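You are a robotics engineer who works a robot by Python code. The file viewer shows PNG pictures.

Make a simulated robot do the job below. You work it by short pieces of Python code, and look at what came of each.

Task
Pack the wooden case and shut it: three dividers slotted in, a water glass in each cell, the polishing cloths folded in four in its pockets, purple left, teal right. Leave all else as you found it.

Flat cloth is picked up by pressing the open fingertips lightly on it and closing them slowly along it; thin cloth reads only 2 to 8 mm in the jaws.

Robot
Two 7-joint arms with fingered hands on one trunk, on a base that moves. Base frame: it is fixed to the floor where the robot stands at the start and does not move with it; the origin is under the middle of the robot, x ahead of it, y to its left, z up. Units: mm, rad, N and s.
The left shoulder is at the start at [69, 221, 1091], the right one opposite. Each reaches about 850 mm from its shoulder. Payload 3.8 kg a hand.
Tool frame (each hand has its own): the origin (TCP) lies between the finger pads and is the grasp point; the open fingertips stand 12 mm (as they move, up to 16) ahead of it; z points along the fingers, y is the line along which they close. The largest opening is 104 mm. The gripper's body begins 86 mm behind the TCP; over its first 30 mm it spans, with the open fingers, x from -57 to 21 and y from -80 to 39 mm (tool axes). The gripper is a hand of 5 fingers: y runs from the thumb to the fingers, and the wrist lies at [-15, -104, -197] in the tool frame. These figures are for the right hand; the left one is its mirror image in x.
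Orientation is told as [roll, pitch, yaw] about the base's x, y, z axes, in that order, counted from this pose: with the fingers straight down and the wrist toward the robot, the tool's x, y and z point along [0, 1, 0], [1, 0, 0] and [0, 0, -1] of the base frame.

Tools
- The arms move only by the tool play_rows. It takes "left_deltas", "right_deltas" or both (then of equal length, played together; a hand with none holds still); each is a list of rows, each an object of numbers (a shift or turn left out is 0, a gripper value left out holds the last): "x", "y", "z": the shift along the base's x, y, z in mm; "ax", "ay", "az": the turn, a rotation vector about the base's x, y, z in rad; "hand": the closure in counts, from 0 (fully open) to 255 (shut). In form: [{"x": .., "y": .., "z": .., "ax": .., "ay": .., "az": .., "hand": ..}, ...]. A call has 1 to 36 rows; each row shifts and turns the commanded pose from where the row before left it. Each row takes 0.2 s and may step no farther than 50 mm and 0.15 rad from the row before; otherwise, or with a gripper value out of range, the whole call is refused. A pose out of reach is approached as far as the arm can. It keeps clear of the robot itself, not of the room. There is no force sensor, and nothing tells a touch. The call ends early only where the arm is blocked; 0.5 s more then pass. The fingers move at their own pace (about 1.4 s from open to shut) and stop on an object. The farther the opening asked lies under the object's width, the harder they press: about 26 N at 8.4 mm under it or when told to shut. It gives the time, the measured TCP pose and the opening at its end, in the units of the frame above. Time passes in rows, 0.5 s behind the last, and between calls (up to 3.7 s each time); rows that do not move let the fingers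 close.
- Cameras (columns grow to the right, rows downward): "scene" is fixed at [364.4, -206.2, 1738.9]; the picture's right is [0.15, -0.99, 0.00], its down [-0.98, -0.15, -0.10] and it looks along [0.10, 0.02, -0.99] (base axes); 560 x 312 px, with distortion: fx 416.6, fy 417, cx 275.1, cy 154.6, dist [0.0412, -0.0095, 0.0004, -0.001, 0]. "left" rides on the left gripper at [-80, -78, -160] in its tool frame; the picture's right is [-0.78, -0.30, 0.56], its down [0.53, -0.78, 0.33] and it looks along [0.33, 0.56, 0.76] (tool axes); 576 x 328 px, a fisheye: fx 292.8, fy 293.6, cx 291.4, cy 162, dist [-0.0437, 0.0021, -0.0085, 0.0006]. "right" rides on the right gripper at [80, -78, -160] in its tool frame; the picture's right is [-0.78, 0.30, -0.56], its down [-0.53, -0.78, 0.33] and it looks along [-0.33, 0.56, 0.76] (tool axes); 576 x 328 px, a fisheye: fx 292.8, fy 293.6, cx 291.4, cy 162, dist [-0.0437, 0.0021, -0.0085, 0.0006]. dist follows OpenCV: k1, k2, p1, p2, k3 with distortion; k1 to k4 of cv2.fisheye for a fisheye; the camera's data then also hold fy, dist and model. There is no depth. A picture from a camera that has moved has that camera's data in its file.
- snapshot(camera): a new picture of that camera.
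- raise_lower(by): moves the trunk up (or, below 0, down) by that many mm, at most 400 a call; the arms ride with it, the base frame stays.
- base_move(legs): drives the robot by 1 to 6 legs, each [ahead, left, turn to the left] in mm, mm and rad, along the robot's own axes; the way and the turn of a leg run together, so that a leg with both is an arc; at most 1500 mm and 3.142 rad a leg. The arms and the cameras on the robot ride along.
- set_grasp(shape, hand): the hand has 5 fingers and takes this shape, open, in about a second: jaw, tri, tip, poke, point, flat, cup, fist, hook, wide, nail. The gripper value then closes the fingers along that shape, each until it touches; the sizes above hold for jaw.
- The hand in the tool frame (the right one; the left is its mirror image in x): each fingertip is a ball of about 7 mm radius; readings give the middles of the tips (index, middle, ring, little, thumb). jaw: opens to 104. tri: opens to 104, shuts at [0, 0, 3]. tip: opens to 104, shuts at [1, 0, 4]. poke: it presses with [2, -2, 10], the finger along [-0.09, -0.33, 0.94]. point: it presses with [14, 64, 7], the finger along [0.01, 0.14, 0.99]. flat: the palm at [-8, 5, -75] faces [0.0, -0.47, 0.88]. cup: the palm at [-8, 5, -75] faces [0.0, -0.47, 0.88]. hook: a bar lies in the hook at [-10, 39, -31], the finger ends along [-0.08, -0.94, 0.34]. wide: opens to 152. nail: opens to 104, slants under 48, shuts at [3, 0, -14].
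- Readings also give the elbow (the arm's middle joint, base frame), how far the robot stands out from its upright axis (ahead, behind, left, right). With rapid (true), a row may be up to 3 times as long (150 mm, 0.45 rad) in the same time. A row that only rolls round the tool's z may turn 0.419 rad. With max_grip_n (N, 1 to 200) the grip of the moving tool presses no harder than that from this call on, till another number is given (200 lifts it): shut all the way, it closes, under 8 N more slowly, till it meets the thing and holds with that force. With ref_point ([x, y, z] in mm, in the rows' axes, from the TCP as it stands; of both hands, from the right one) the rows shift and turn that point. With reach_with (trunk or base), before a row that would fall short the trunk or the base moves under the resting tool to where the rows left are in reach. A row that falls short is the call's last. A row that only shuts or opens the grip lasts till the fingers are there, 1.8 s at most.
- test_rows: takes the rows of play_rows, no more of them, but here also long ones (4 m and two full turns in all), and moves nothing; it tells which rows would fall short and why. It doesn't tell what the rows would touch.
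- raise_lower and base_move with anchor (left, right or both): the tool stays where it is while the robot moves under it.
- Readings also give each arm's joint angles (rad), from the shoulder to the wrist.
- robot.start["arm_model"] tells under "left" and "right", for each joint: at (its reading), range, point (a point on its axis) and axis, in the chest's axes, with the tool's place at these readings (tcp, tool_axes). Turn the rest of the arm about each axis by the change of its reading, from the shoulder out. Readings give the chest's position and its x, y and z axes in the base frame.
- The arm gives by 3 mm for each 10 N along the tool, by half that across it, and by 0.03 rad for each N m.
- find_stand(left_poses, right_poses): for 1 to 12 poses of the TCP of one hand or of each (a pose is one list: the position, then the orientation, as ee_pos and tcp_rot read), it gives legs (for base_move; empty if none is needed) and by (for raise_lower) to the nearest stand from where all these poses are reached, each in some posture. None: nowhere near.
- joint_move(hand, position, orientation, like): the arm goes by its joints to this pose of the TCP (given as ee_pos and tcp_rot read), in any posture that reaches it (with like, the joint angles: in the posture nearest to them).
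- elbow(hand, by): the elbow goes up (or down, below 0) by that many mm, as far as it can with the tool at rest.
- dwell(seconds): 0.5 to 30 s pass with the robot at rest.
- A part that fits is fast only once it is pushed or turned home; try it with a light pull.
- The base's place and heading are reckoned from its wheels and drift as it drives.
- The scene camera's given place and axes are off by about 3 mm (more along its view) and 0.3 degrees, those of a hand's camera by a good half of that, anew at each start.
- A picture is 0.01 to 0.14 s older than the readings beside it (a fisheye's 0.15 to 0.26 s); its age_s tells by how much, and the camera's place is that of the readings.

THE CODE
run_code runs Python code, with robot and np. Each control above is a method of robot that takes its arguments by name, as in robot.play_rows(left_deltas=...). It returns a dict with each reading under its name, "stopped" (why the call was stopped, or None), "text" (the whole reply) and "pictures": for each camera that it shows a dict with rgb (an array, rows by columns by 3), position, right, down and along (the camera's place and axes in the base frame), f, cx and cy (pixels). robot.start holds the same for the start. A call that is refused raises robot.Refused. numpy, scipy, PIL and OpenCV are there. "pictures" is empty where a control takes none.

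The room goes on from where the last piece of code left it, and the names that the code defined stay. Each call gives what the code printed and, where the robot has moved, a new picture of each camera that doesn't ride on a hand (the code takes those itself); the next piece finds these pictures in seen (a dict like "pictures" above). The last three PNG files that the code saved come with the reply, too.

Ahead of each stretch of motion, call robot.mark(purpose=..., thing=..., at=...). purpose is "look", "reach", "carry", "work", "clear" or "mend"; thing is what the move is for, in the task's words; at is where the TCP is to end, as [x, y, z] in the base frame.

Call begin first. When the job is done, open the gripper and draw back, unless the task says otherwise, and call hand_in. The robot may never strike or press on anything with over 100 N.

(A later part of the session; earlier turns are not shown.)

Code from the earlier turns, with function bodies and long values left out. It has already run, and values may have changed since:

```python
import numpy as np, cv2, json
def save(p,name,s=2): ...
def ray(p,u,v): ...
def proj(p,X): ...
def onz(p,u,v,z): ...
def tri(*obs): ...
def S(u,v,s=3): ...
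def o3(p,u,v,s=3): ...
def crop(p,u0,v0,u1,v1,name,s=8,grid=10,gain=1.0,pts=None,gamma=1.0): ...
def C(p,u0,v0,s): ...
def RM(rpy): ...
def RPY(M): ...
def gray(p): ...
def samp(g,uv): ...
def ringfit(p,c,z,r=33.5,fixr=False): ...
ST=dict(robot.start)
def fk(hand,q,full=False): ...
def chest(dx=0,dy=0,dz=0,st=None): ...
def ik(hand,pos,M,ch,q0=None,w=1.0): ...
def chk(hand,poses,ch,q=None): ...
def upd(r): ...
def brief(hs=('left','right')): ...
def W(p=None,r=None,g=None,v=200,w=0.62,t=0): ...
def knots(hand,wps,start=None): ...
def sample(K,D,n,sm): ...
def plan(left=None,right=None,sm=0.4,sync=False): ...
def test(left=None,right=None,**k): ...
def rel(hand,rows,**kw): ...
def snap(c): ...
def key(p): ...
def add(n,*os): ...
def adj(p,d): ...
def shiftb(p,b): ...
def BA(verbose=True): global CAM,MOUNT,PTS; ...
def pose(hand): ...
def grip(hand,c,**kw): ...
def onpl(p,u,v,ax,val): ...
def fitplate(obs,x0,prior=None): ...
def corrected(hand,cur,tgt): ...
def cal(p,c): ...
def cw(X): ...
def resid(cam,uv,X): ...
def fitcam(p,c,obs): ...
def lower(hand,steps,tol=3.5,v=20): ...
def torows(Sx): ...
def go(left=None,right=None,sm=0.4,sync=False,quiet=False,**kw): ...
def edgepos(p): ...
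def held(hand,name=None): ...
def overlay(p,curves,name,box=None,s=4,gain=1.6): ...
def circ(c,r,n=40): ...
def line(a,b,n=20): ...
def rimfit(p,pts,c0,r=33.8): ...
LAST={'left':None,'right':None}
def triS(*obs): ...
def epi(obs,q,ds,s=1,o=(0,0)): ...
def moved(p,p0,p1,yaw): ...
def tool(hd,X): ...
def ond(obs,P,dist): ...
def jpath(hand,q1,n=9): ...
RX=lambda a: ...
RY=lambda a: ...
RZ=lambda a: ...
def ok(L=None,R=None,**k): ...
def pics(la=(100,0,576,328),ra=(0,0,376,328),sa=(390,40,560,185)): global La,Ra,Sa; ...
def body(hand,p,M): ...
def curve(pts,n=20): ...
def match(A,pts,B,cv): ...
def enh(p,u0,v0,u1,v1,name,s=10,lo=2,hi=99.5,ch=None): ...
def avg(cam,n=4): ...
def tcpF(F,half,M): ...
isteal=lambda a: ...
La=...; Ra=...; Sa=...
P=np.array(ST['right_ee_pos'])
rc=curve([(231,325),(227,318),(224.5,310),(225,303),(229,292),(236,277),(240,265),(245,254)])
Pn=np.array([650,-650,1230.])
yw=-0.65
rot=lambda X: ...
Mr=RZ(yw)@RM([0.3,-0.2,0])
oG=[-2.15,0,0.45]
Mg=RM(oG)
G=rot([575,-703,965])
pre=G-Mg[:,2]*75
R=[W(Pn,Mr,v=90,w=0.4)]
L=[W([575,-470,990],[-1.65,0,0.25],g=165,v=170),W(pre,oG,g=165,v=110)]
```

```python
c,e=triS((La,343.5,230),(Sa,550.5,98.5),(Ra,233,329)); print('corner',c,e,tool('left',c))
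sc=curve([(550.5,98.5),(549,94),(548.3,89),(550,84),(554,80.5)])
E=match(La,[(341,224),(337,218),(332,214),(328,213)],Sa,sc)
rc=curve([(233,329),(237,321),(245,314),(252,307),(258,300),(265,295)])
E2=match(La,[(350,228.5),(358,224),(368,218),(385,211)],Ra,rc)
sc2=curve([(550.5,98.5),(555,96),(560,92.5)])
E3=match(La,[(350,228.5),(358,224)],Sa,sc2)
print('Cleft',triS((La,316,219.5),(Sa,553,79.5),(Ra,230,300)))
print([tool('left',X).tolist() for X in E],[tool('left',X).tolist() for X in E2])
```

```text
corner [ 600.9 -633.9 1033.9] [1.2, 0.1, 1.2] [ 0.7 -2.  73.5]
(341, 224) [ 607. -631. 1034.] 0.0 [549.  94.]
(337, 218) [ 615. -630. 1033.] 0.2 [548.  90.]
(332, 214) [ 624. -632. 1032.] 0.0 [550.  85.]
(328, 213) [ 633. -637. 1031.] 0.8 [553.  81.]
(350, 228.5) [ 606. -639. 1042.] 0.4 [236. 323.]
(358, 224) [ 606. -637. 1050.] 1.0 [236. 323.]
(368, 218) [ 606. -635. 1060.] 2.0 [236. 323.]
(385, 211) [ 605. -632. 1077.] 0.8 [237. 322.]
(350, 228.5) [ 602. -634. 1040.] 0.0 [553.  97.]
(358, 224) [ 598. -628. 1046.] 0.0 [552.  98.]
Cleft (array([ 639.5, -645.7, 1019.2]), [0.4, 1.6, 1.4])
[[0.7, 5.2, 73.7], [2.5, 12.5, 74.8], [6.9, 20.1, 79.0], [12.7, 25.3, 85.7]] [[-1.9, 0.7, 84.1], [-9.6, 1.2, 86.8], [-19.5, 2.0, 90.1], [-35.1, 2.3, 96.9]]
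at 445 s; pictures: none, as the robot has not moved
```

```python
P=np.array(ST['right_ee_pos'])
for dy,ly in ((-0.6,0.95),(-0.45,1.05),(-0.3,1.2)):
    Mr=RZ(-0.65+dy)@RM([0.3,-0.2,0]); Pn=np.array([660,-640,1229.])
    c2=Pn+RZ(dy)@(c-P); inw=RZ(dy)@np.array([1,0,0.])
    G=c2+15*inw+[0,0,15]; oG=[-2.15,0,ly]; Mg=RM(oG); pre=G-Mg[:,2]*55
    L=[W(pre,oG,g=165,v=100,w=0.5)]; R=[W(Pn,Mr,v=90,w=0.4)]
    good=ok(L,R) and ok(L+[W(G,oG)],R)
    print(dy,ly,good,G.round(0),body('left',pre,Mg)); print(ik('left',G,Mg,chest()),ik('right',Pn,Mr,chest()))
    if good: break
```

```text
['right hand would fall short: row 5, 6, 7, 8 (row 5: joint 2 at its end (1 is at the shoulder); short by 1.0 mm and 0.052 rad; another posture of the arm reaches the last pose; with reach_with the robot looks for a place from which the rows are in reach)', 'left fingertips at the last pose, as now bent (base frame): [[616.0, -558.0, 1029.0], [624.0, -564.0, 1014.0], [572.0, -566.0, 968.0], [572.0, -567.0, 955.0], [590.0, -602.0, 1021.0]]']
-0.6 0.95 False [ 640. -606. 1049.] {'cam': [412.0, -539.0, 998.0], 'wrist': [414.0, -573.0, 898.0], 'kn1': [572.0, -506.0, 993.0], 'kn2': [593.0, -529.0, 929.0], 'lit': [582.0, -571.0, 951.0], 'th': [499.0, -580.0, 982.0]}
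(array([ 0.7030909 ,  0.01367359, -1.12091605,  1.74868286,  1.67781621,  1.23241366,  0.13315467]), np.float64(0.0), np.float64(0.0), np.float64(0.42), array([ 337., -304.,  839.])) (array([-0.5789588 ,  2.56563   ,  1.49374981,  1.67859029,  1.34235572, -2.00713   ,  2.09897704]), np.float64(26.2), np.float64(0.154), np.float64(0.0), array([ 375., -858., 1273.]))
['right hand would fall short: row 5, 6 (row 5: joint 2 at its end (1 is at the shoulder); short by 2.0 mm and 0.052 rad; another posture of the arm reaches the last pose; with reach_with the robot looks for a place from which the rows are in reach)', 'left fingertips at the last pose, as now bent (base frame): [[606.0, -564.0, 1028.0], [615.0, -569.0, 1013.0], [564.0, -576.0, 968.0], [563.0, -577.0, 955.0], [584.0, -610.0, 1020.0]]']
-0.45 1.05 False [ 635. -610. 1049.] {'cam': [402.0, -566.0, 998.0], 'wrist': [407.0, -599.0, 898.0], 'kn1': [558.0, -517.0, 993.0], 'kn2': [580.0, -538.0, 929.0], 'lit': [574.0, -580.0, 951.0], 'th': [493.0, -597.0, 982.0]}
(array([ 0.72901643, -0.04431369, -1.15614014,  1.68519383,  1.64706611,  1.3543169 ,  0.0992758 ]), np.float64(0.0), np.float64(0.0), np.float64(0.36), array([ 341., -322.,  844.])) (array([-0.63233324,  2.56563   ,  1.56846026,  1.67586629,  1.28537781, -2.00266405,  1.98031567]), np.float64(16.8), np.float64(0.09), np.float64(0.0), array([ 383., -858., 1264.]))
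['right hand would fall short: row 8 (row 8: joint 2 at its end (1 is at the shoulder); short by 4.0 mm and 0.035 rad; another posture of the arm reaches the last pose; with reach_with the robot looks for a place from which the rows are in reach)', 'left fingertips at the last pose, as now bent (base frame): [[595.0, -573.0, 1029.0], [604.0, -577.0, 1014.0], [555.0, -592.0, 968.0], [555.0, -593.0, 955.0], [581.0, -622.0, 1021.0]]']
-0.3 1.2 False [ 631. -614. 1049.] {'cam': [394.0, -605.0, 998.0], 'wrist': [404.0, -637.0, 898.0], 'kn1': [541.0, -534.0, 993.0], 'kn2': [566.0, -551.0, 929.0], 'lit': [566.0, -594.0, 951.0], 'th': [488.0, -623.0, 982.0]}
(array([ 0.76723981, -0.13795994, -1.18699965,  1.56675655,  1.60155559,  1.51652568,  0.05833934]), np.float64(0.0), np.float64(0.0), np.float64(0.26), array([ 347., -349.,  854.])) (array([-0.62265429,  2.56563   ,  1.56647226,  1.66465138,  1.29451756, -1.94007373,  1.86979575]), np.float64(6.5), np.float64(0.035), np.float64(0.0), array([ 381., -858., 1266.]))
at 445 s; pictures: scene
```

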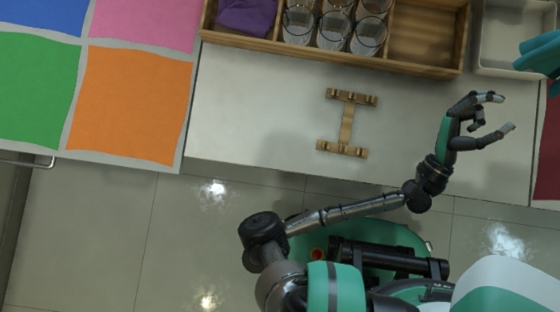

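```python
for Pn in ([660,-640,1229.],[660,-640,1200.],[640,-620,1200.]):
  for rl in (0.3,0.55,0.8):
    for pt in (-0.4,-0.2,0.1):
        q,e,er,mg,el=ik('right',Pn,RM([rl,pt,-1.2]),chest())
        if e<0.5: print(Pn,rl,pt,mg,q.round(2),el)
```

```text
[660, -640, 1229.0] 0.55 0.1 0.01 [-0.45  2.55  1.36  1.62  1.58 -1.79  2.29] [ 351. -862. 1292.]
[660, -640, 1229.0] 0.8 -0.4 0.03 [-0.45  2.53  1.31  1.99  1.08 -1.83  2.41] [ 351. -868. 1287.]
[660, -640, 1229.0] 0.8 -0.2 0.07 [-0.44  2.5   1.33  1.93  1.23 -1.76  2.47] [ 345. -876. 1286.]
[660, -640, 1229.0] 0.8 0.1 0.13 [-0.42  2.44  1.35  1.85  1.44 -1.66  2.52] [ 336. -891. 1281.]
[660, -640, 1200.0] 0.55 0.1 0.05 [-0.47  2.52  1.34  1.71  1.56 -1.76  2.35] [ 354. -870. 1283.]
[660, -640, 1200.0] 0.8 -0.4 0.04 [-0.49  2.52  1.29  2.05  1.04 -1.83  2.48] [ 358. -871. 1279.]
[660, -640, 1200.0] 0.8 -0.2 0.09 [-0.47  2.48  1.31  2.    1.19 -1.76  2.53] [ 350. -881. 1278.]
[660, -640, 1200.0] 0.8 0.1 0.16 [-0.46  2.41  1.33  1.93  1.41 -1.64  2.58] [ 340. -898. 1272.]
[640, -620, 1200.0] 0.55 0.1 0.02 [-0.45  2.55  1.36  1.75  1.61 -1.78  2.41] [ 351. -863. 1291.]
[640, -620, 1200.0] 0.8 -0.4 0.0 [-0.51  2.57  1.35  2.07  1.07 -1.91  2.52] [ 365. -859. 1282.]
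[640, -620, 1200.0] 0.8 -0.2 0.04 [-0.45  2.53  1.34  2.03  1.25 -1.8   2.59] [ 350. -869. 1287.]
[640, -620, 1200.0] 0.8 0.1 0.12 [-0.44  2.45  1.35  1.96  1.45 -1.68  2.65] [ 339. -889. 1280.]
at 445 s; pictures: none, as the robot has not moved
```

```python
E=match(La,[(326,222),(327.5,232),(330,247)],Ra,curve([(228,310),(237,321),(245,314),(252,307),(258,300),(265,295),(268,285)]))
oG=[-2.15,0,1.2]; Mg=RM(oG); G=np.array([613,-633,1049.])
L=[W(G-Mg[:,2]*65,oG,g=170,v=90,w=0.55),W(G-Mg[:,2]*35,oG,g=170,v=60)]
if ok(L+[W(G,oG)],None):
    go(left=L)
    pics(None,None,None)
    crop(La,250,130,420,290,'a.png',7,gain=1.9,gamma=0.8)
    crop(Sa,490,55,560,135,'s.png',13,gain=1.8,gamma=0.8)
    crop(Ra,170,250,290,328,'b.png',10,gain=1.9,gamma=0.8)
```

```text
(326, 222) [ 625. -639. 1025.] 0.4 [228. 311.]
(327.5, 232) [ 616. -643. 1023.] 0.2 [234. 317.]
(330, 247) [ 626. -677. 1027.] 0.0 [256. 302.]
left [586.4, -622.9, 1029.8] [-2.15, 0.001, 1.198] w 36.1 q [0.64, -0.16, -1.23, 1.6, 1.47, 1.54, 0.05] el [313.6, -352.7, 838.8]
t 447.9 stopped None chest [147.8, -503.1, 1099.5]
at 448 s; pictures: scene, a.png, s.png, b.png
```

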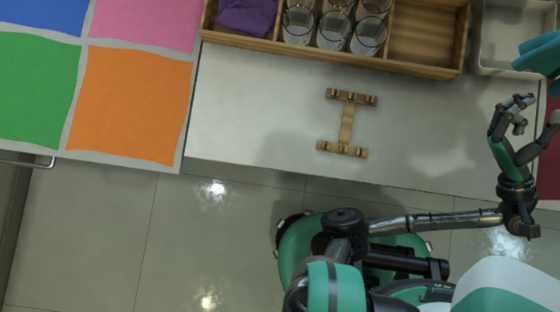

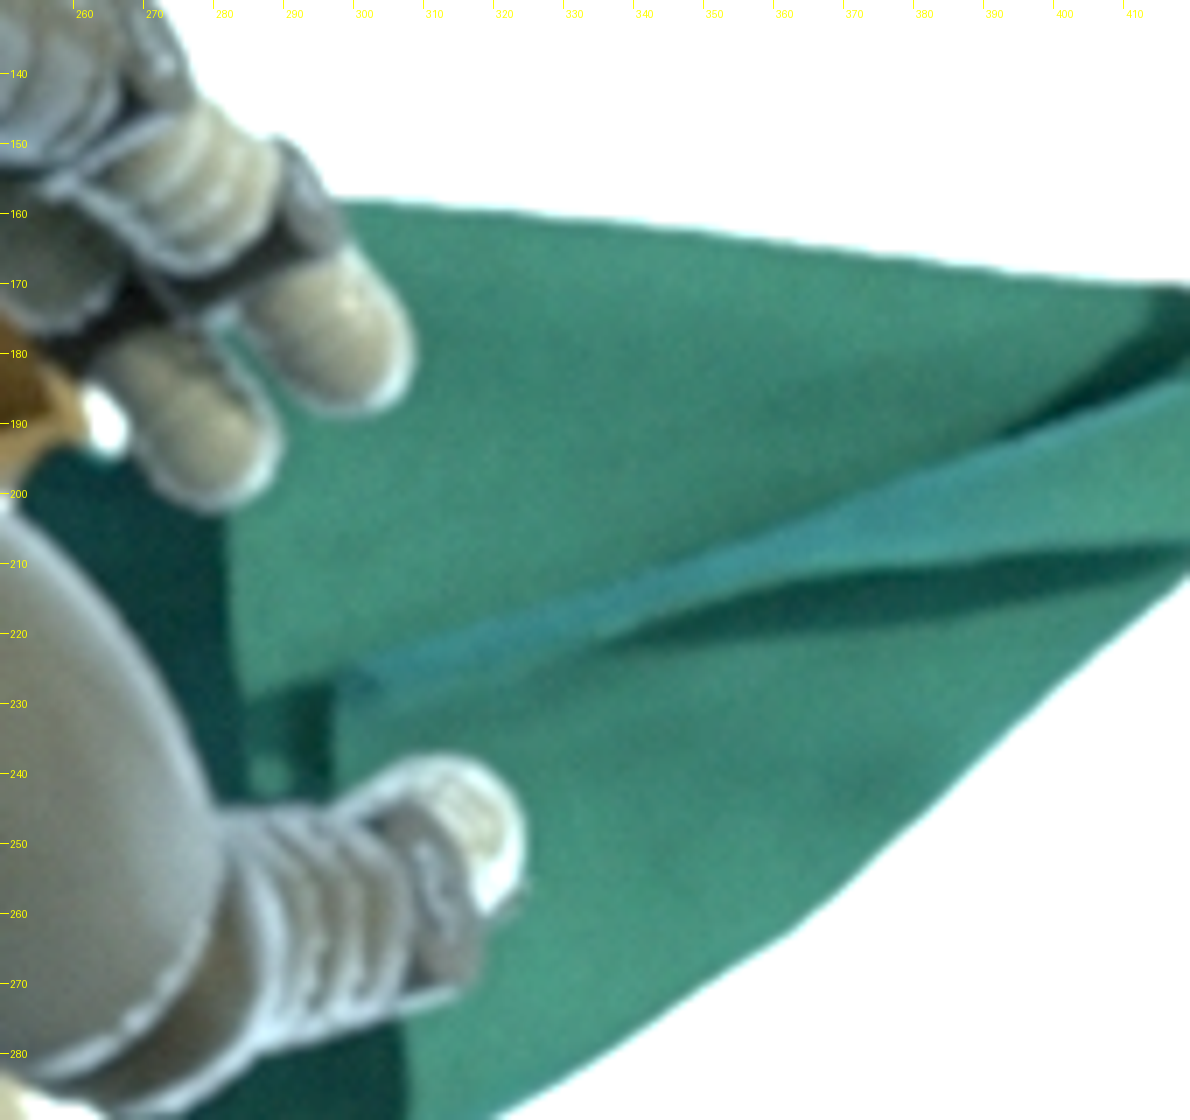

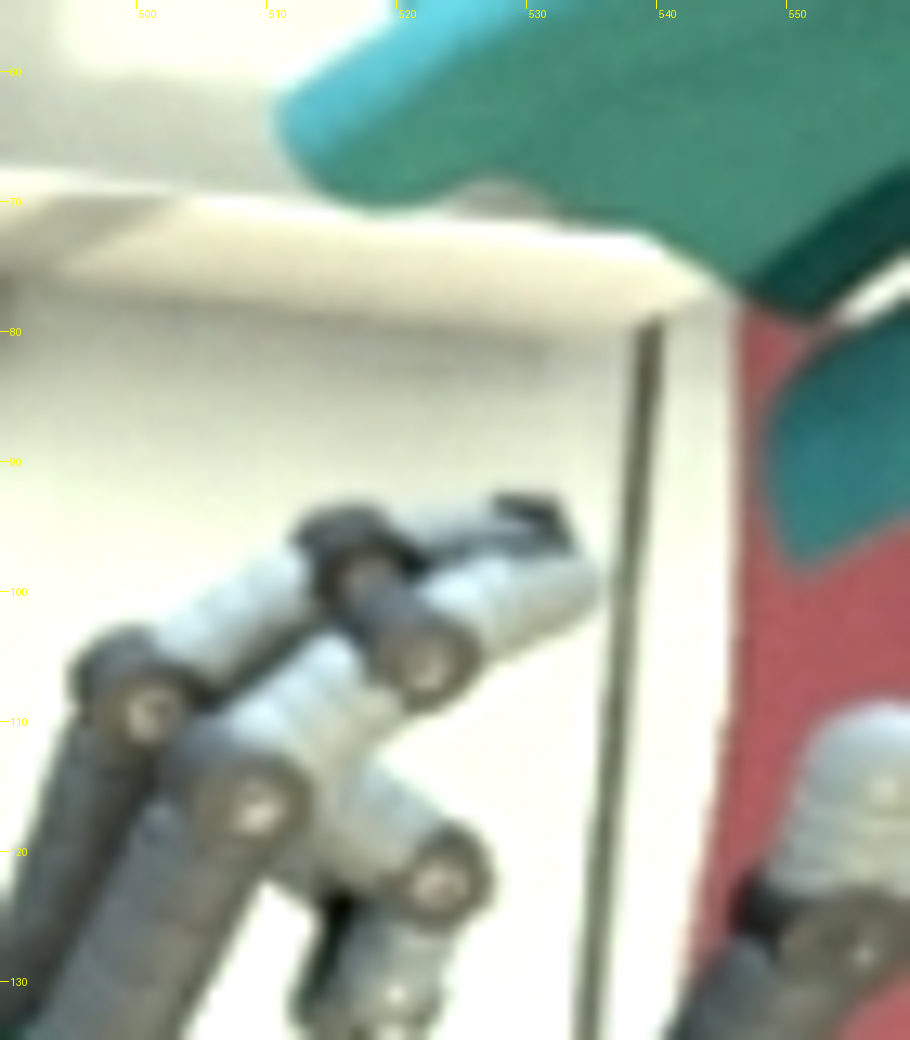

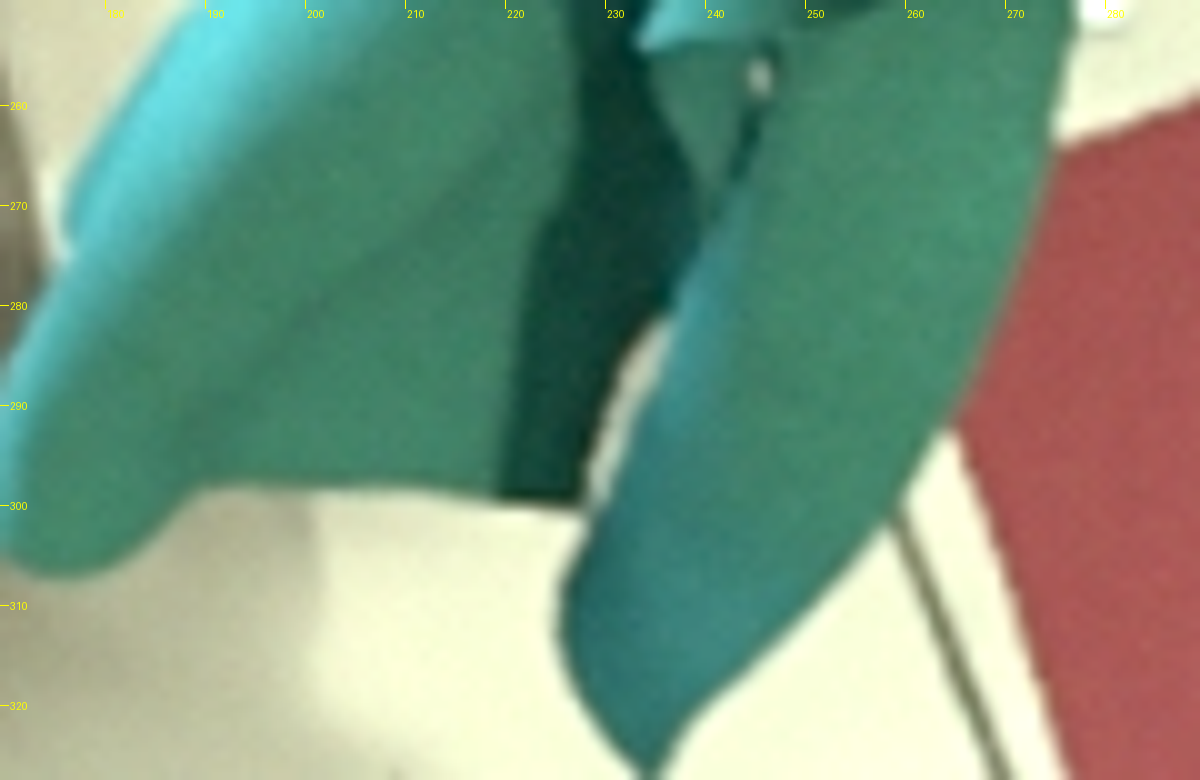

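```python
G=np.array([611,-631,1049.])
go(left=[W(G,oG,g=178,v=50),W(G,oG,g=255,t=0.8),W(G,oG,g=255,t=0.3)],max_grip_n=15)
print(ST['left_fingertips'])
pics(None,None,None)
crop(La,230,130,420,300,'a.png',6,gain=1.9,gamma=0.8)
crop(Sa,490,45,560,125,'s.png',13,gain=1.8,gamma=0.8)
crop(Ra,170,250,290,328,'b.png',10,gain=1.9,gamma=0.8)
```

```text
left [612.1, -631.6, 1048.9] [-2.15, 0.001, 1.198] w 0.1 q [0.85, -0.16, -1.3, 1.54, 1.67, 1.64, 0.05] el [360.2, -351.7, 864.0]
t 452.2 stopped None chest [148.1, -503.2, 1099.5]
[[-9.1, 1.9, 4.6], [6.0, 5.5, 6.2], [25.5, -7.2, -58.2], [36.3, -8.1, -63.8], [-1.0, -7.8, 4.9]]
at 452 s; pictures: scene, a.png, s.png, b.png
```

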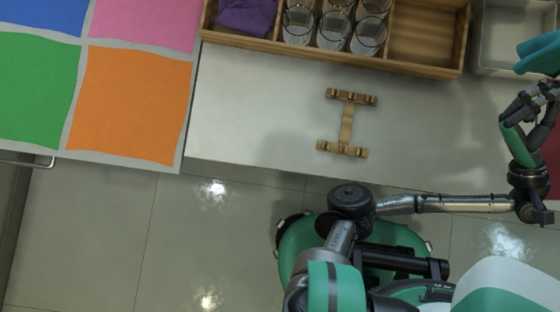

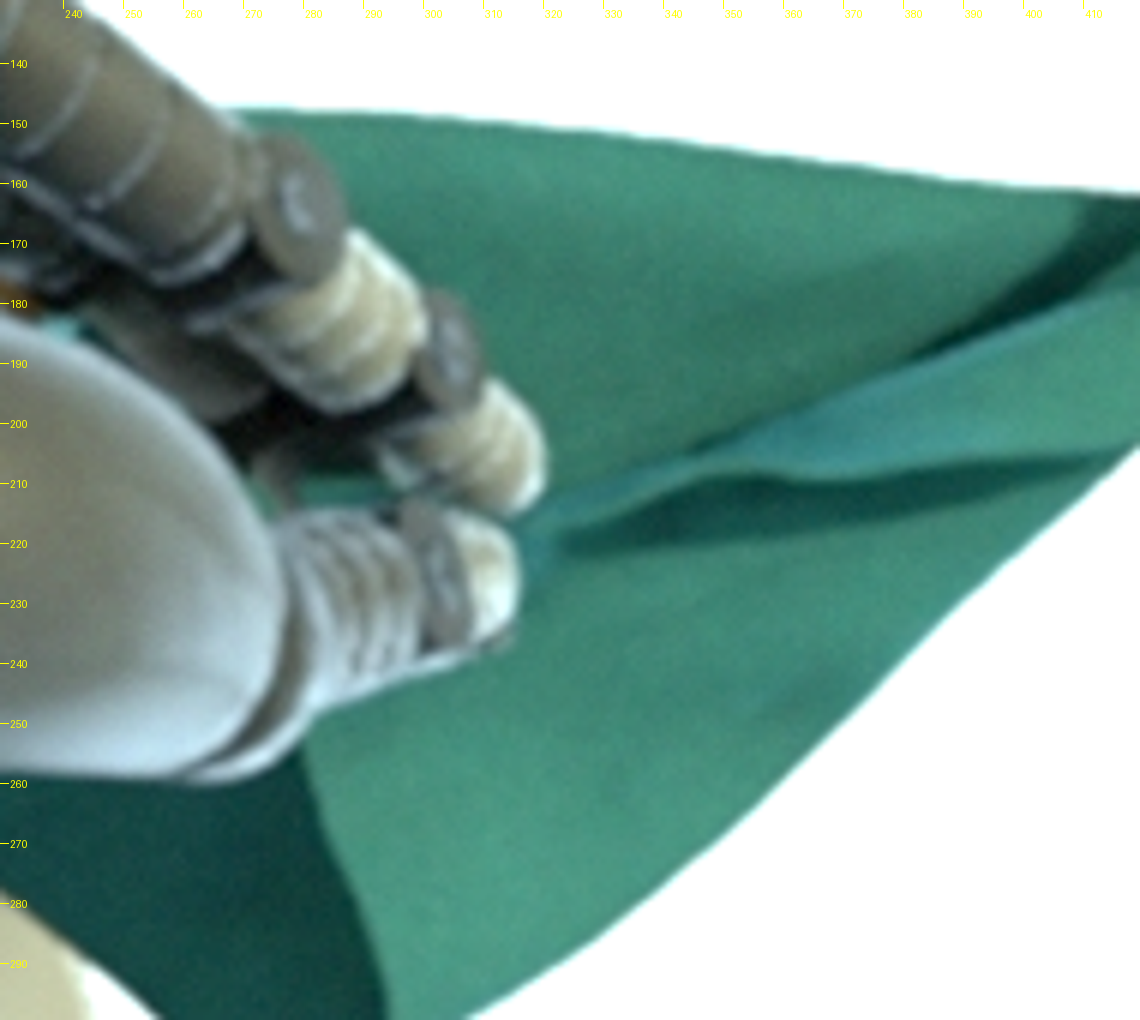

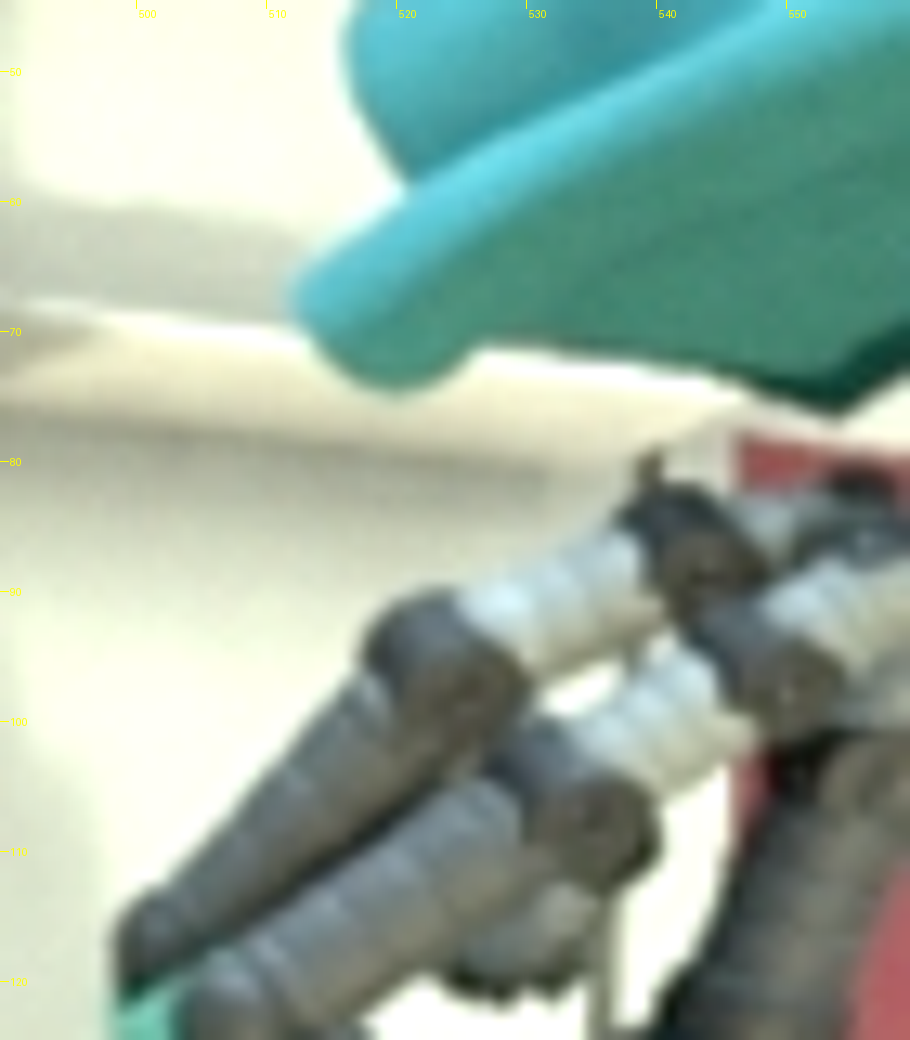

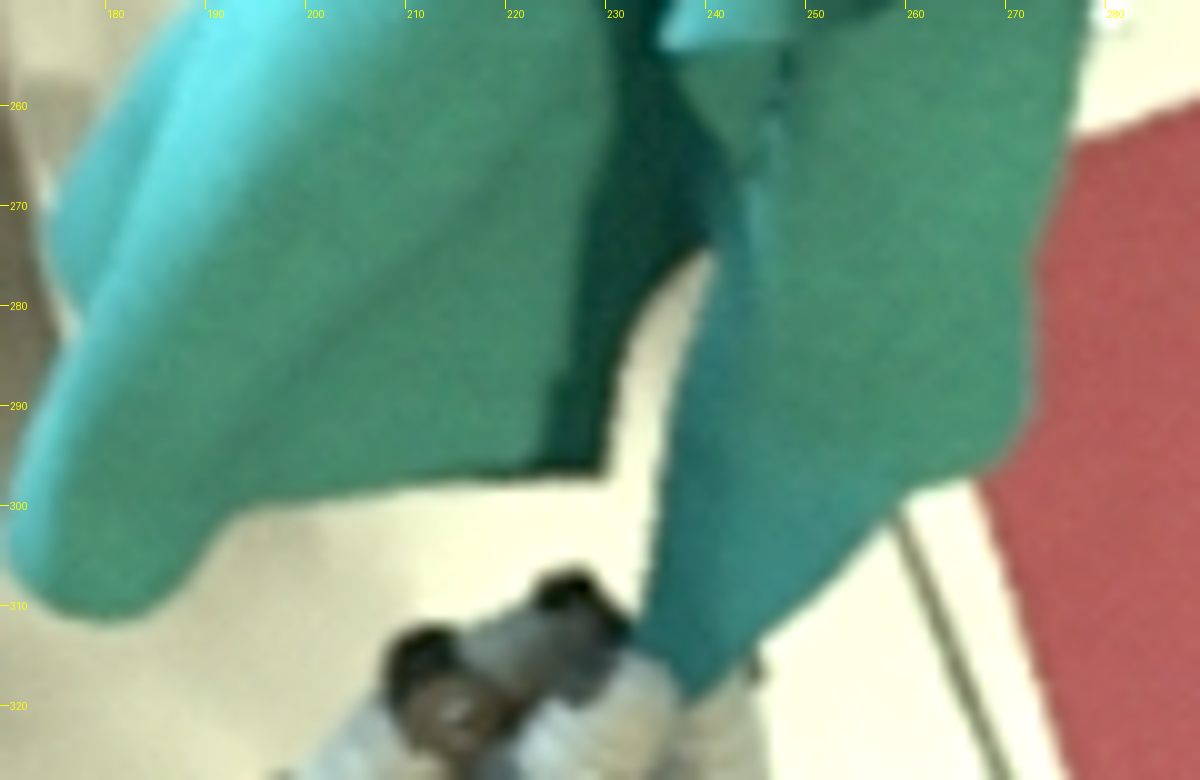

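```python
LAST['right']=None
L=[W([595,-575,1095],[-1.45,0,0.9],v=110,w=0.55),W([600,-540,1150],[-0.7,0,0.55],v=110,w=0.55)]
R=[W([645,-690,1185],[0.55,-0.1,-0.5],v=110),W([630,-690,1105],[0.8,0,-0.3],v=110)]
print(body('left',L[1]['p'],RM(L[1]['r'])),body('right',R[1]['p'],RM(R[1]['r'])))
print(body('left',L[0]['p'],RM(L[0]['r'])),body('right',R[0]['p'],RM(R[0]['r'])))
if ok(L,R,sync=True):
    robot.mark(purpose='carry',thing='teal cloth',at=[600,-540,1150])
    go(left=L,right=R,sync=True)
    pics(None,None,None)
    crop(La,200,60,500,328,'a.png',4,gain=1.7,gamma=0.8)
    crop(Sa,420,20,560,170,'s.png',7,gain=1.8,gamma=0.8)
    crop(Ra,60,40,360,328,'b.png',4,gain=1.7,gamma=0.8)
```

```text
{'cam': [512.0, -545.0, 1324.0], 'wrist': [439.0, -476.0, 1291.0], 'kn1': [618.0, -489.0, 1213.0], 'kn2': [581.0, -442.0, 1176.0], 'lit': [559.0, -483.0, 1163.0], 'th': [525.0, -532.0, 1228.0]} {'cam': [538.0, -723.0, 1274.0], 'wrist': [486.0, -804.0, 1231.0], 'kn1': [658.0, -740.0, 1165.0], 'kn2': [635.0, -792.0, 1121.0], 'lit': [604.0, -756.0, 1111.0], 'th': [557.0, -724.0, 1178.0]}
{'cam': [430.0, -543.0, 1194.0], 'wrist': [376.0, -534.0, 1104.0], 'kn1': [568.0, -500.0, 1118.0], 'kn2': [549.0, -494.0, 1050.0], 'lit': [545.0, -542.0, 1057.0], 'th': [489.0, -568.0, 1121.0]} {'cam': [554.0, -658.0, 1355.0], 'wrist': [485.0, -734.0, 1334.0], 'kn1': [664.0, -728.0, 1256.0], 'kn2': [630.0, -783.0, 1228.0], 'lit': [606.0, -745.0, 1208.0], 'th': [569.0, -687.0, 1263.0]}
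['left hand would fall short: row 14, 15, 16 (row 14: joint 2, 6 at its end (1 is at the shoulder); short by 4.0 mm and 0.052 rad; another posture of the arm reaches the last pose; with reach_with the robot looks for a place from which the rows are in reach)', 'left fingertips at the last pose, as now bent (base frame): [[606.0, -546.0, 1152.0], [604.0, -536.0, 1141.0], [564.0, -489.0, 1184.0], [556.0, -479.0, 1180.0], [595.0, -546.0, 1147.0]]']
at 456 s; pictures: scene
```

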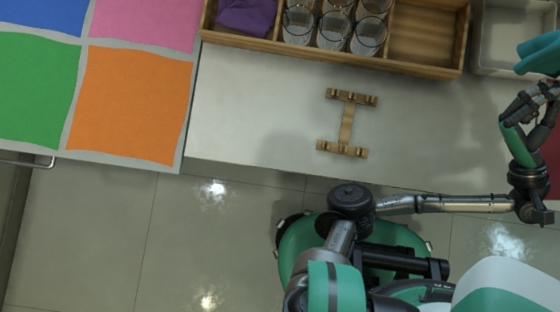

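```python
L=[W([590,-585,1050],[-2.1,0,0.5],v=110,w=0.55),W([590,-500,1070],[-1.6,0,0.25],v=110,w=0.55),W([600,-470,1110],[-1.1,-0.05,0.0],v=110,w=0.55),W([600,-490,1150],[-0.45,0,0],v=110,w=0.55)]
for k in (2,3,4): print(k,ok(L[:k],None))
Lx=L+[W([600,-500,1000],[-0.4,0.4,0]),W([560,-500,810],[-0.4,-0.4,-0.2])]
print(ok(Lx,None))
q=None
for w_ in Lx:
    q,e,er,mg,el=ik('left',w_['p'],RM(w_['r']),chest(),q); print(w_['p'],e,mg,q.round(2),el)
```

```text
2 True
['left hand would fall short: row 16, 17, 18 (row 16: joint 3, 5 at its end (1 is at the shoulder); short by 5.0 mm and 0.035 rad; another posture of the arm reaches the last pose; with reach_with the robot looks for a place from which the rows are in reach)', 'left fingertips at the last pose, as now bent (base frame): [[601.0, -476.0, 1115.0], [606.0, -472.0, 1102.0], [595.0, -399.0, 1117.0], [594.0, -389.0, 1109.0], [592.0, -473.0, 1109.0]]']
3 False
['left hand would fall short: row 16, 17, 18, 19, 20, 21, 22, 23, 24 (row 16: joint 3, 5 at its end (1 is at the shoulder); short by 5.0 mm and 0.052 rad; another posture of the arm reaches the last pose; with reach_with the robot looks for a place from which the rows are in reach)', 'left fingertips at the last pose, as now bent (base frame): [[601.0, -498.0, 1150.0], [605.0, -487.0, 1142.0], [595.0, -438.0, 1198.0], [594.0, -425.0, 1198.0], [592.0, -492.0, 1147.0]]']
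4 False
['left hand would fall short: row 16, 17, 18, 19, 20, 21, 22, 23, 24 (row 16: joint 3, 5 at its end (1 is at the shoulder); short by 8.0 mm and 0.07 rad; another posture of the arm reaches the last pose; with reach_with the robot looks for a place from which the rows are in reach)', 'left fingertips at the last pose, as now bent (base frame): [[560.0, -509.0, 810.0], [569.0, -498.0, 805.0], [546.0, -447.0, 855.0], [548.0, -434.0, 855.0], [554.0, -501.0, 804.0]]']
False
[590, -585, 1050] 0.0 0.37 [ 0.79  0.45 -1.23  2.14  1.99  0.99  0.27] [ 347. -179.  868.]
[590, -500, 1070] 0.1 0.04 [ 2.12  1.1  -2.08  2.47  2.74  0.71  0.43] [ 337.  -33. 1131.]
[600, -470, 1110] 0.0 0.25 [ 2.19  1.21 -1.71  2.27  1.43 -0.48  1.67] [ 306.  -18. 1140.]
[600, -490, 1150] 0.0 0.57 [ 2.32  0.76 -1.46  1.94  1.61 -1.29  1.43] [ 383. -101. 1213.]
[600, -500, 1000] 0.0 0.66 [ 2.05  0.68 -1.57  1.85  1.69 -1.28  1.39] [ 422. -120. 1158.]
[560, -500, 810] 0.0 0.17 [ 1.23  0.95 -1.63  2.35 -0.1  -0.9   1.77] [350. -61. 989.]
at 460 s; pictures: scene
```

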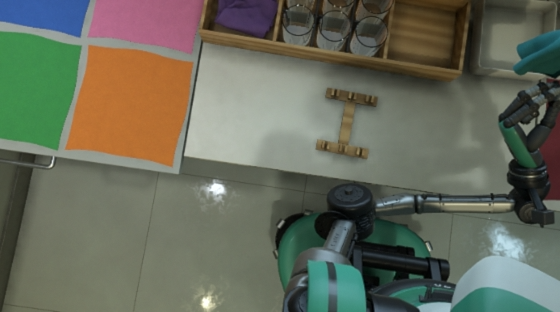

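```python
for yw in (-0.1,-0.25,-0.4,-0.6):
  for rl in (-2.05,-1.8):
    L=[W([595,-595,1050],[-2.1,0,0.45],v=110,w=0.55),W([605,-560,1060],[rl,0,yw],v=110,w=0.55),W([605,-525,1100],[-1.25,0,yw],v=110,w=0.55),W([600,-500,1150],[-0.45,0,0],v=110,w=0.55)]
    Lx=L+[W([600,-500,1000],[-0.4,0.4,0]),W([560,-500,810],[-0.4,-0.4,-0.2])]
    print(yw,rl,ok(L,None),ok(Lx,None))
```

```text
-0.1 -2.05 True True
-0.1 -1.8 True True
['left hand would fall short: row 25, 26, 27, 28, 29, 30 (row 25: joint 1, 3, 7 at its end (1 is at the shoulder); short by 7.0 mm and 0.087 rad; another posture of the arm reaches the last pose; with reach_with the robot looks for a place from which the rows are in reach)', 'left fingertips at the last pose, as now bent (base frame): [[602.0, -508.0, 1149.0], [606.0, -497.0, 1142.0], [596.0, -448.0, 1198.0], [595.0, -435.0, 1197.0], [593.0, -502.0, 1146.0]]']
['left hand would fall short: row 13, 14, 15, 16, 17, 18, 19 (row 13: joint 1, 3, 7 at its end (1 is at the shoulder); short by 17.0 mm and 0.244 rad; another posture of the arm reaches the last pose; with reach_with the robot looks for a place from which the rows are in reach)', 'left fingertips at the last pose, as now bent (base frame): [[560.0, -509.0, 811.0], [568.0, -498.0, 805.0], [546.0, -447.0, 856.0], [548.0, -434.0, 855.0], [554.0, -501.0, 805.0]]']
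-0.25 -2.05 False False
-0.25 -1.8 True True
['left hand would fall short: row 26, 27, 28, 29, 30, 31 (row 26: joint 1, 3, 7 at its end (1 is at the shoulder); short by 6.0 mm and 0.087 rad; another posture of the arm reaches the last pose; with reach_with the robot looks for a place from which the rows are in reach)', 'left fingertips at the last pose, as now bent (base frame): [[602.0, -508.0, 1150.0], [606.0, -497.0, 1142.0], [596.0, -448.0, 1199.0], [595.0, -435.0, 1198.0], [593.0, -502.0, 1147.0]]']
['left hand would fall short: row 13, 14, 15, 16, 17, 18, 19, 20, 21 (row 13: joint 1, 3, 7 at its end (1 is at the shoulder); short by 4.0 mm and 0.035 rad; another posture of the arm reaches the last pose; with reach_with the robot looks for a place from which the rows are in reach)', 'left fingertips at the last pose, as now bent (base frame): [[560.0, -509.0, 810.0], [569.0, -498.0, 805.0], [546.0, -447.0, 855.0], [548.0, -434.0, 855.0], [554.0, -501.0, 804.0]]']
-0.4 -2.05 False False
-0.4 -1.8 True True
['left hand would fall short: row 29, 30, 31, 32, 33, 34 (row 29: joint 3, 7 at its end (1 is at the shoulder); short by 6.0 mm and 0.087 rad; another posture of the arm reaches the last pose; with reach_with the robot looks for a place from which the rows are in reach)', 'left fingertips at the last pose, as now bent (base frame): [[601.0, -509.0, 1149.0], [605.0, -497.0, 1142.0], [595.0, -448.0, 1198.0], [594.0, -435.0, 1197.0], [592.0, -502.0, 1146.0]]']
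['left hand would fall short: row 15, 16, 17, 18, 19, 20, 21, 22 (row 15: joint 3, 7 at its end (1 is at the shoulder); short by 10.0 mm and 0.157 rad; another posture of the arm reaches the last pose; with reach_with the robot looks for a place from which the rows are in reach)', 'left fingertips at the last pose, as now bent (base frame): [[559.0, -509.0, 810.0], [568.0, -498.0, 805.0], [546.0, -447.0, 855.0], [547.0, -434.0, 855.0], [554.0, -501.0, 804.0]]']
-0.6 -2.05 False False
-0.6 -1.8 True True
at 465 s; pictures: scene
```

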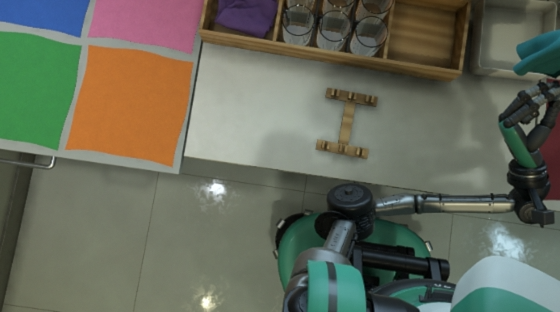

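```python
yw,rl=-0.25,-1.8
L=[W([595,-595,1050],[-2.1,0,0.45],v=110,w=0.55),W([605,-560,1060],[rl,0,yw],v=110,w=0.55),W([605,-525,1100],[-1.25,0,yw],v=110,w=0.55),W([600,-500,1150],[-0.45,0,0],v=110,w=0.55)]
R=[W([645,-665,1200],[0.45,-0.15,-0.62],v=110),W([635,-675,1180],[0.6,-0.1,-0.6],v=110),W([625,-680,1150],[0.75,0,-0.55],v=110),W([620,-655,1095],[0.95,0,-0.5],v=110)]
for a,b in zip(L,R): print(np.linalg.norm(np.array(body('left',a['p'],RM(a['r']))['cam'])-body('right',b['p'],RM(b['r']))['cam']).round(0), end=' ')
if ok(L,R,sync=True):
    robot.mark(purpose='carry',thing='teal cloth',at=[600,-500,1150])
    go(left=L,right=R,sync=True)
    pics(None,None,None)
    crop(La,200,60,500,328,'a.png',4,gain=1.7,gamma=0.8)
    crop(Sa,420,20,560,170,'s.png',7,gain=1.8,gamma=0.8)
    crop(Ra,60,40,360,328,'b.png',4,gain=1.7,gamma=0.8)
```

```text
372.0 366.0 315.0 204.0 left [599.8, -498.6, 1148.6] [-0.451, -0.001, -0.001] w 0.1 q [1.96, 0.65, -1.06, 1.93, 1.39, -1.54, 1.43] el [430.3, -123.7, 1151.3]
right [619.3, -654.2, 1094.3] [0.946, 0.005, -0.504] w 3.8 q [-0.65, 1.73, 1.24, 2.4, 1.15, -0.93, 2.05] el [254.4, -1010.9, 1129.7]
t 476.0 stopped None chest [148.0, -503.1, 1099.5]
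at 476 s; pictures: scene, a.png, s.png, b.png
```

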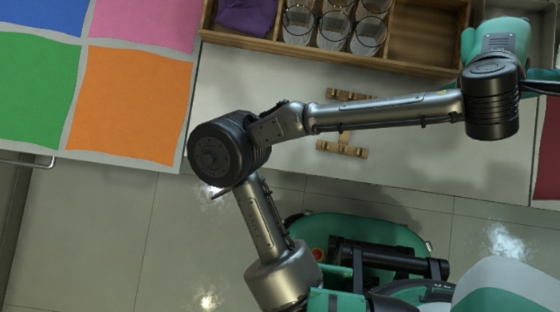

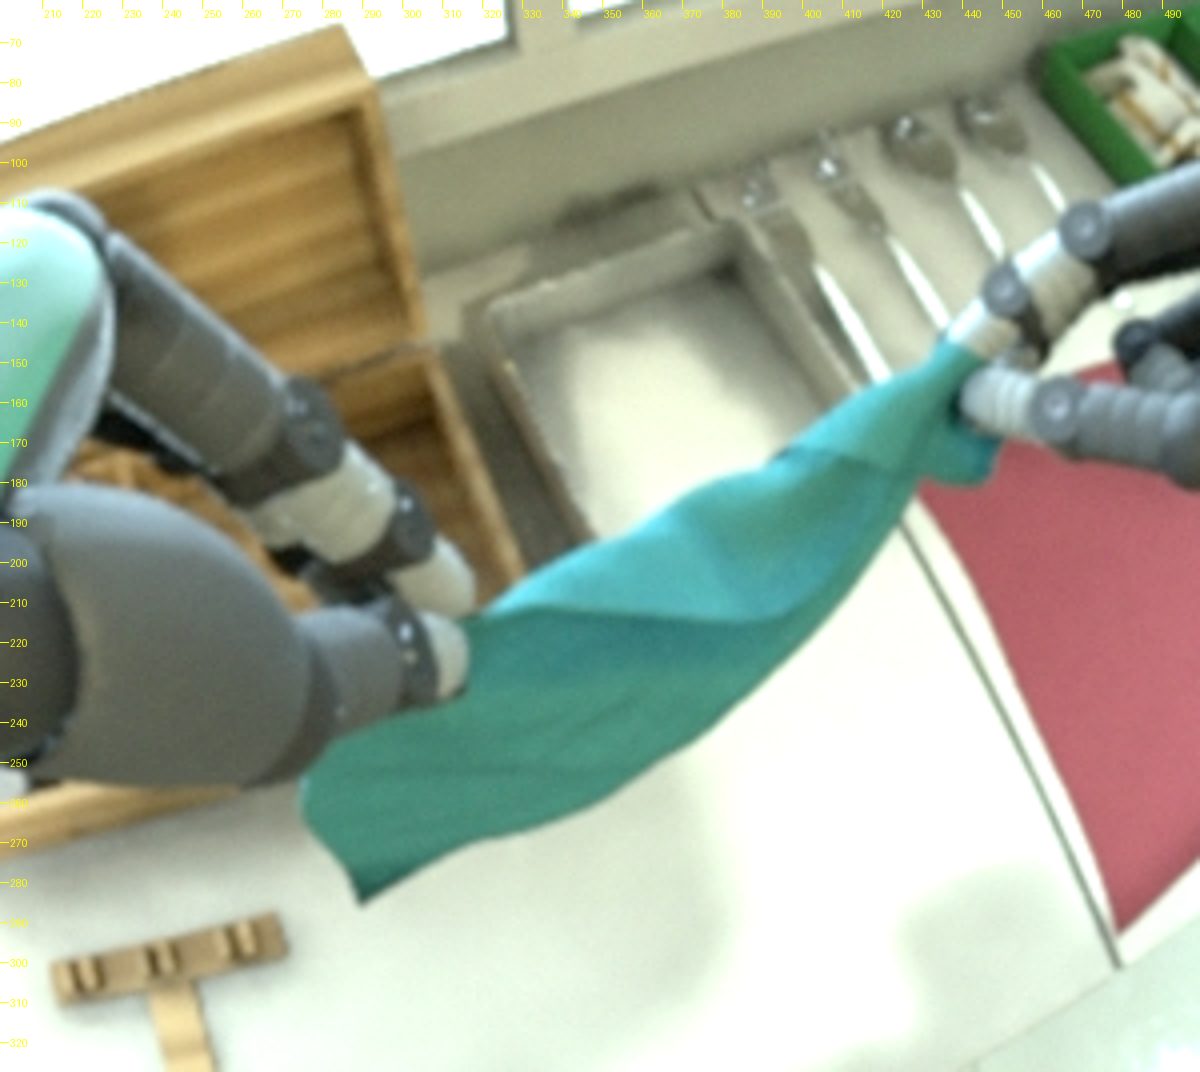

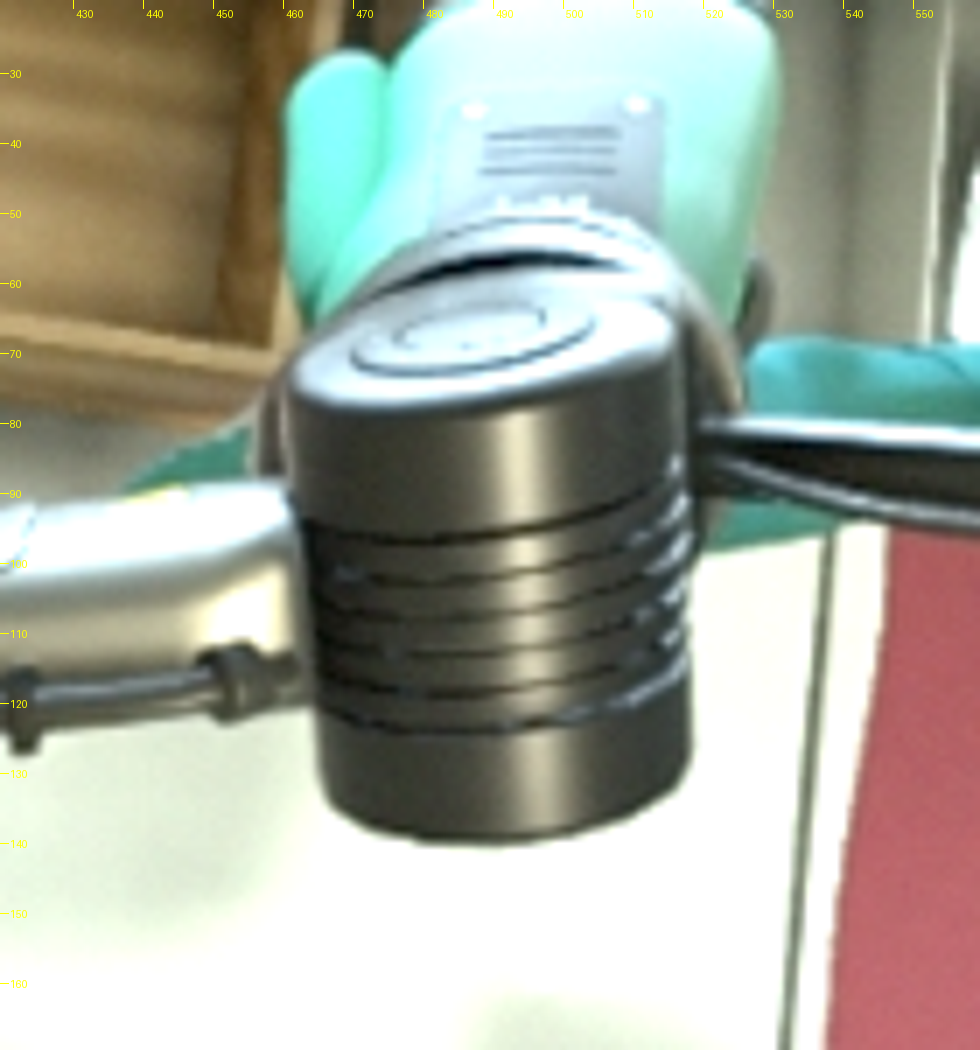

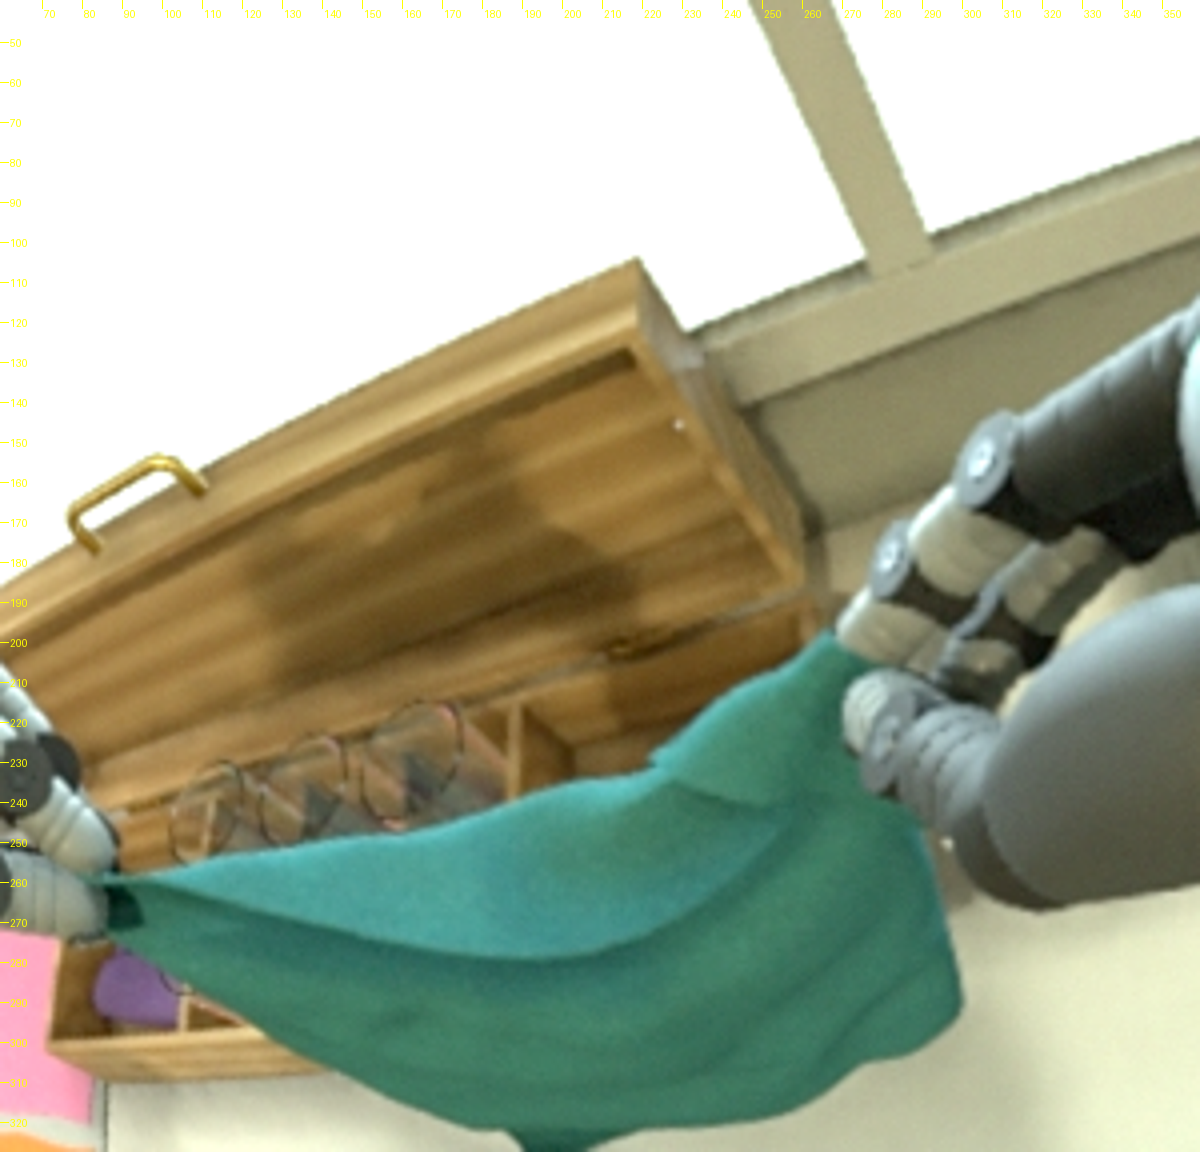

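```python
L=[W([600,-500,1150],[-0.45,0,0],t=0.7),W([605,-480,1220],[0.25,0,0],v=90,w=0.45)]
for yw in (0,-0.3,0.3):
    R=[W([620,-655,1095],[0.95,0,-0.5],g=170,t=0.7),W([600,-690,1085],[1.1,0,-0.4],g=165,v=90),W([590,-660,990],[1.6,0,yw*0.5],v=110),W([600,-610,960],[2.0,0,yw],v=110)]
    print(yw,ok(L,R),ok(None,R+[W([610,-510,1000],[2.1,0,yw]),W([610,-650,1100],[1.2,0,0]),W([560,-700,1050],[0.45,0.4,0]),W([560,-700,810],[0.4,-0.4,0.2])]))
print(body('right',[600,-610,960],RM([2.0,0,0])))
```

```text
0 True True
['right hand would fall short: row 12 (row 12: joint 5 at its end (1 is at the shoulder); short by 28.0 mm and 0.157 rad; another posture of the arm reaches the last pose; with reach_with the robot looks for a place from which the rows are in reach)', 'right fingertips at the last pose, as now bent (base frame): [[567.0, -690.0, 813.0], [569.0, -707.0, 807.0], [547.0, -753.0, 856.0], [549.0, -765.0, 855.0], [557.0, -698.0, 809.0]]']
-0.3 True False
0.3 True True
{'cam': [522.0, -789.0, 966.0], 'wrist': [496.0, -783.0, 864.0], 'kn1': [642.0, -680.0, 945.0], 'kn2': [635.0, -660.0, 877.0], 'lit': [595.0, -641.0, 896.0], 'th': [540.0, -698.0, 936.0]}
at 481 s; pictures: scene
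```

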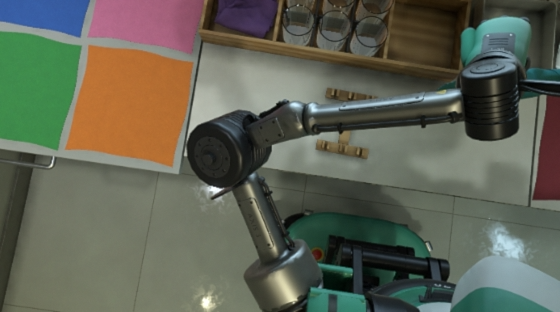

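```python
yw=0
R=[W([620,-655,1095],[0.95,0,-0.5],g=170,t=0.7),W([600,-690,1085],[1.1,0,-0.4],g=165,v=90),W([590,-660,990],[1.6,0,yw*0.5],v=110),W([600,-610,960],[2.0,0,yw],v=110)]
robot.mark(purpose='reach',thing='teal cloth',at=[605,-510,1000])
go(left=L,right=R)
pics(None,None,None)
crop(La,230,130,480,328,'a.png',4,gain=1.7,gamma=0.8)
crop(Sa,400,20,560,170,'s.png',6,gain=1.8,gamma=0.8)
crop(Ra,60,40,400,328,'b.png',4,gain=1.7,gamma=0.8)
```

```text
left [605.1, -480.3, 1219.9] [0.248, -0.004, -0.001] w 0.1 q [2.51, 0.28, -1.48, 1.43, 1.53, -1.87, 0.99] el [399.4, -226.9, 1284.4]
right [600.8, -609.7, 961.4] [2.001, 0.002, 0.0] w 34.5 q [0.06, 0.52, -0.11, 2.0, 2.43, -0.58, 0.07] el [179.9, -867.3, 830.9]
t 485.4 stopped None chest [148.2, -503.2, 1099.3]
at 486 s; pictures: scene, a.png, s.png, b.png
```

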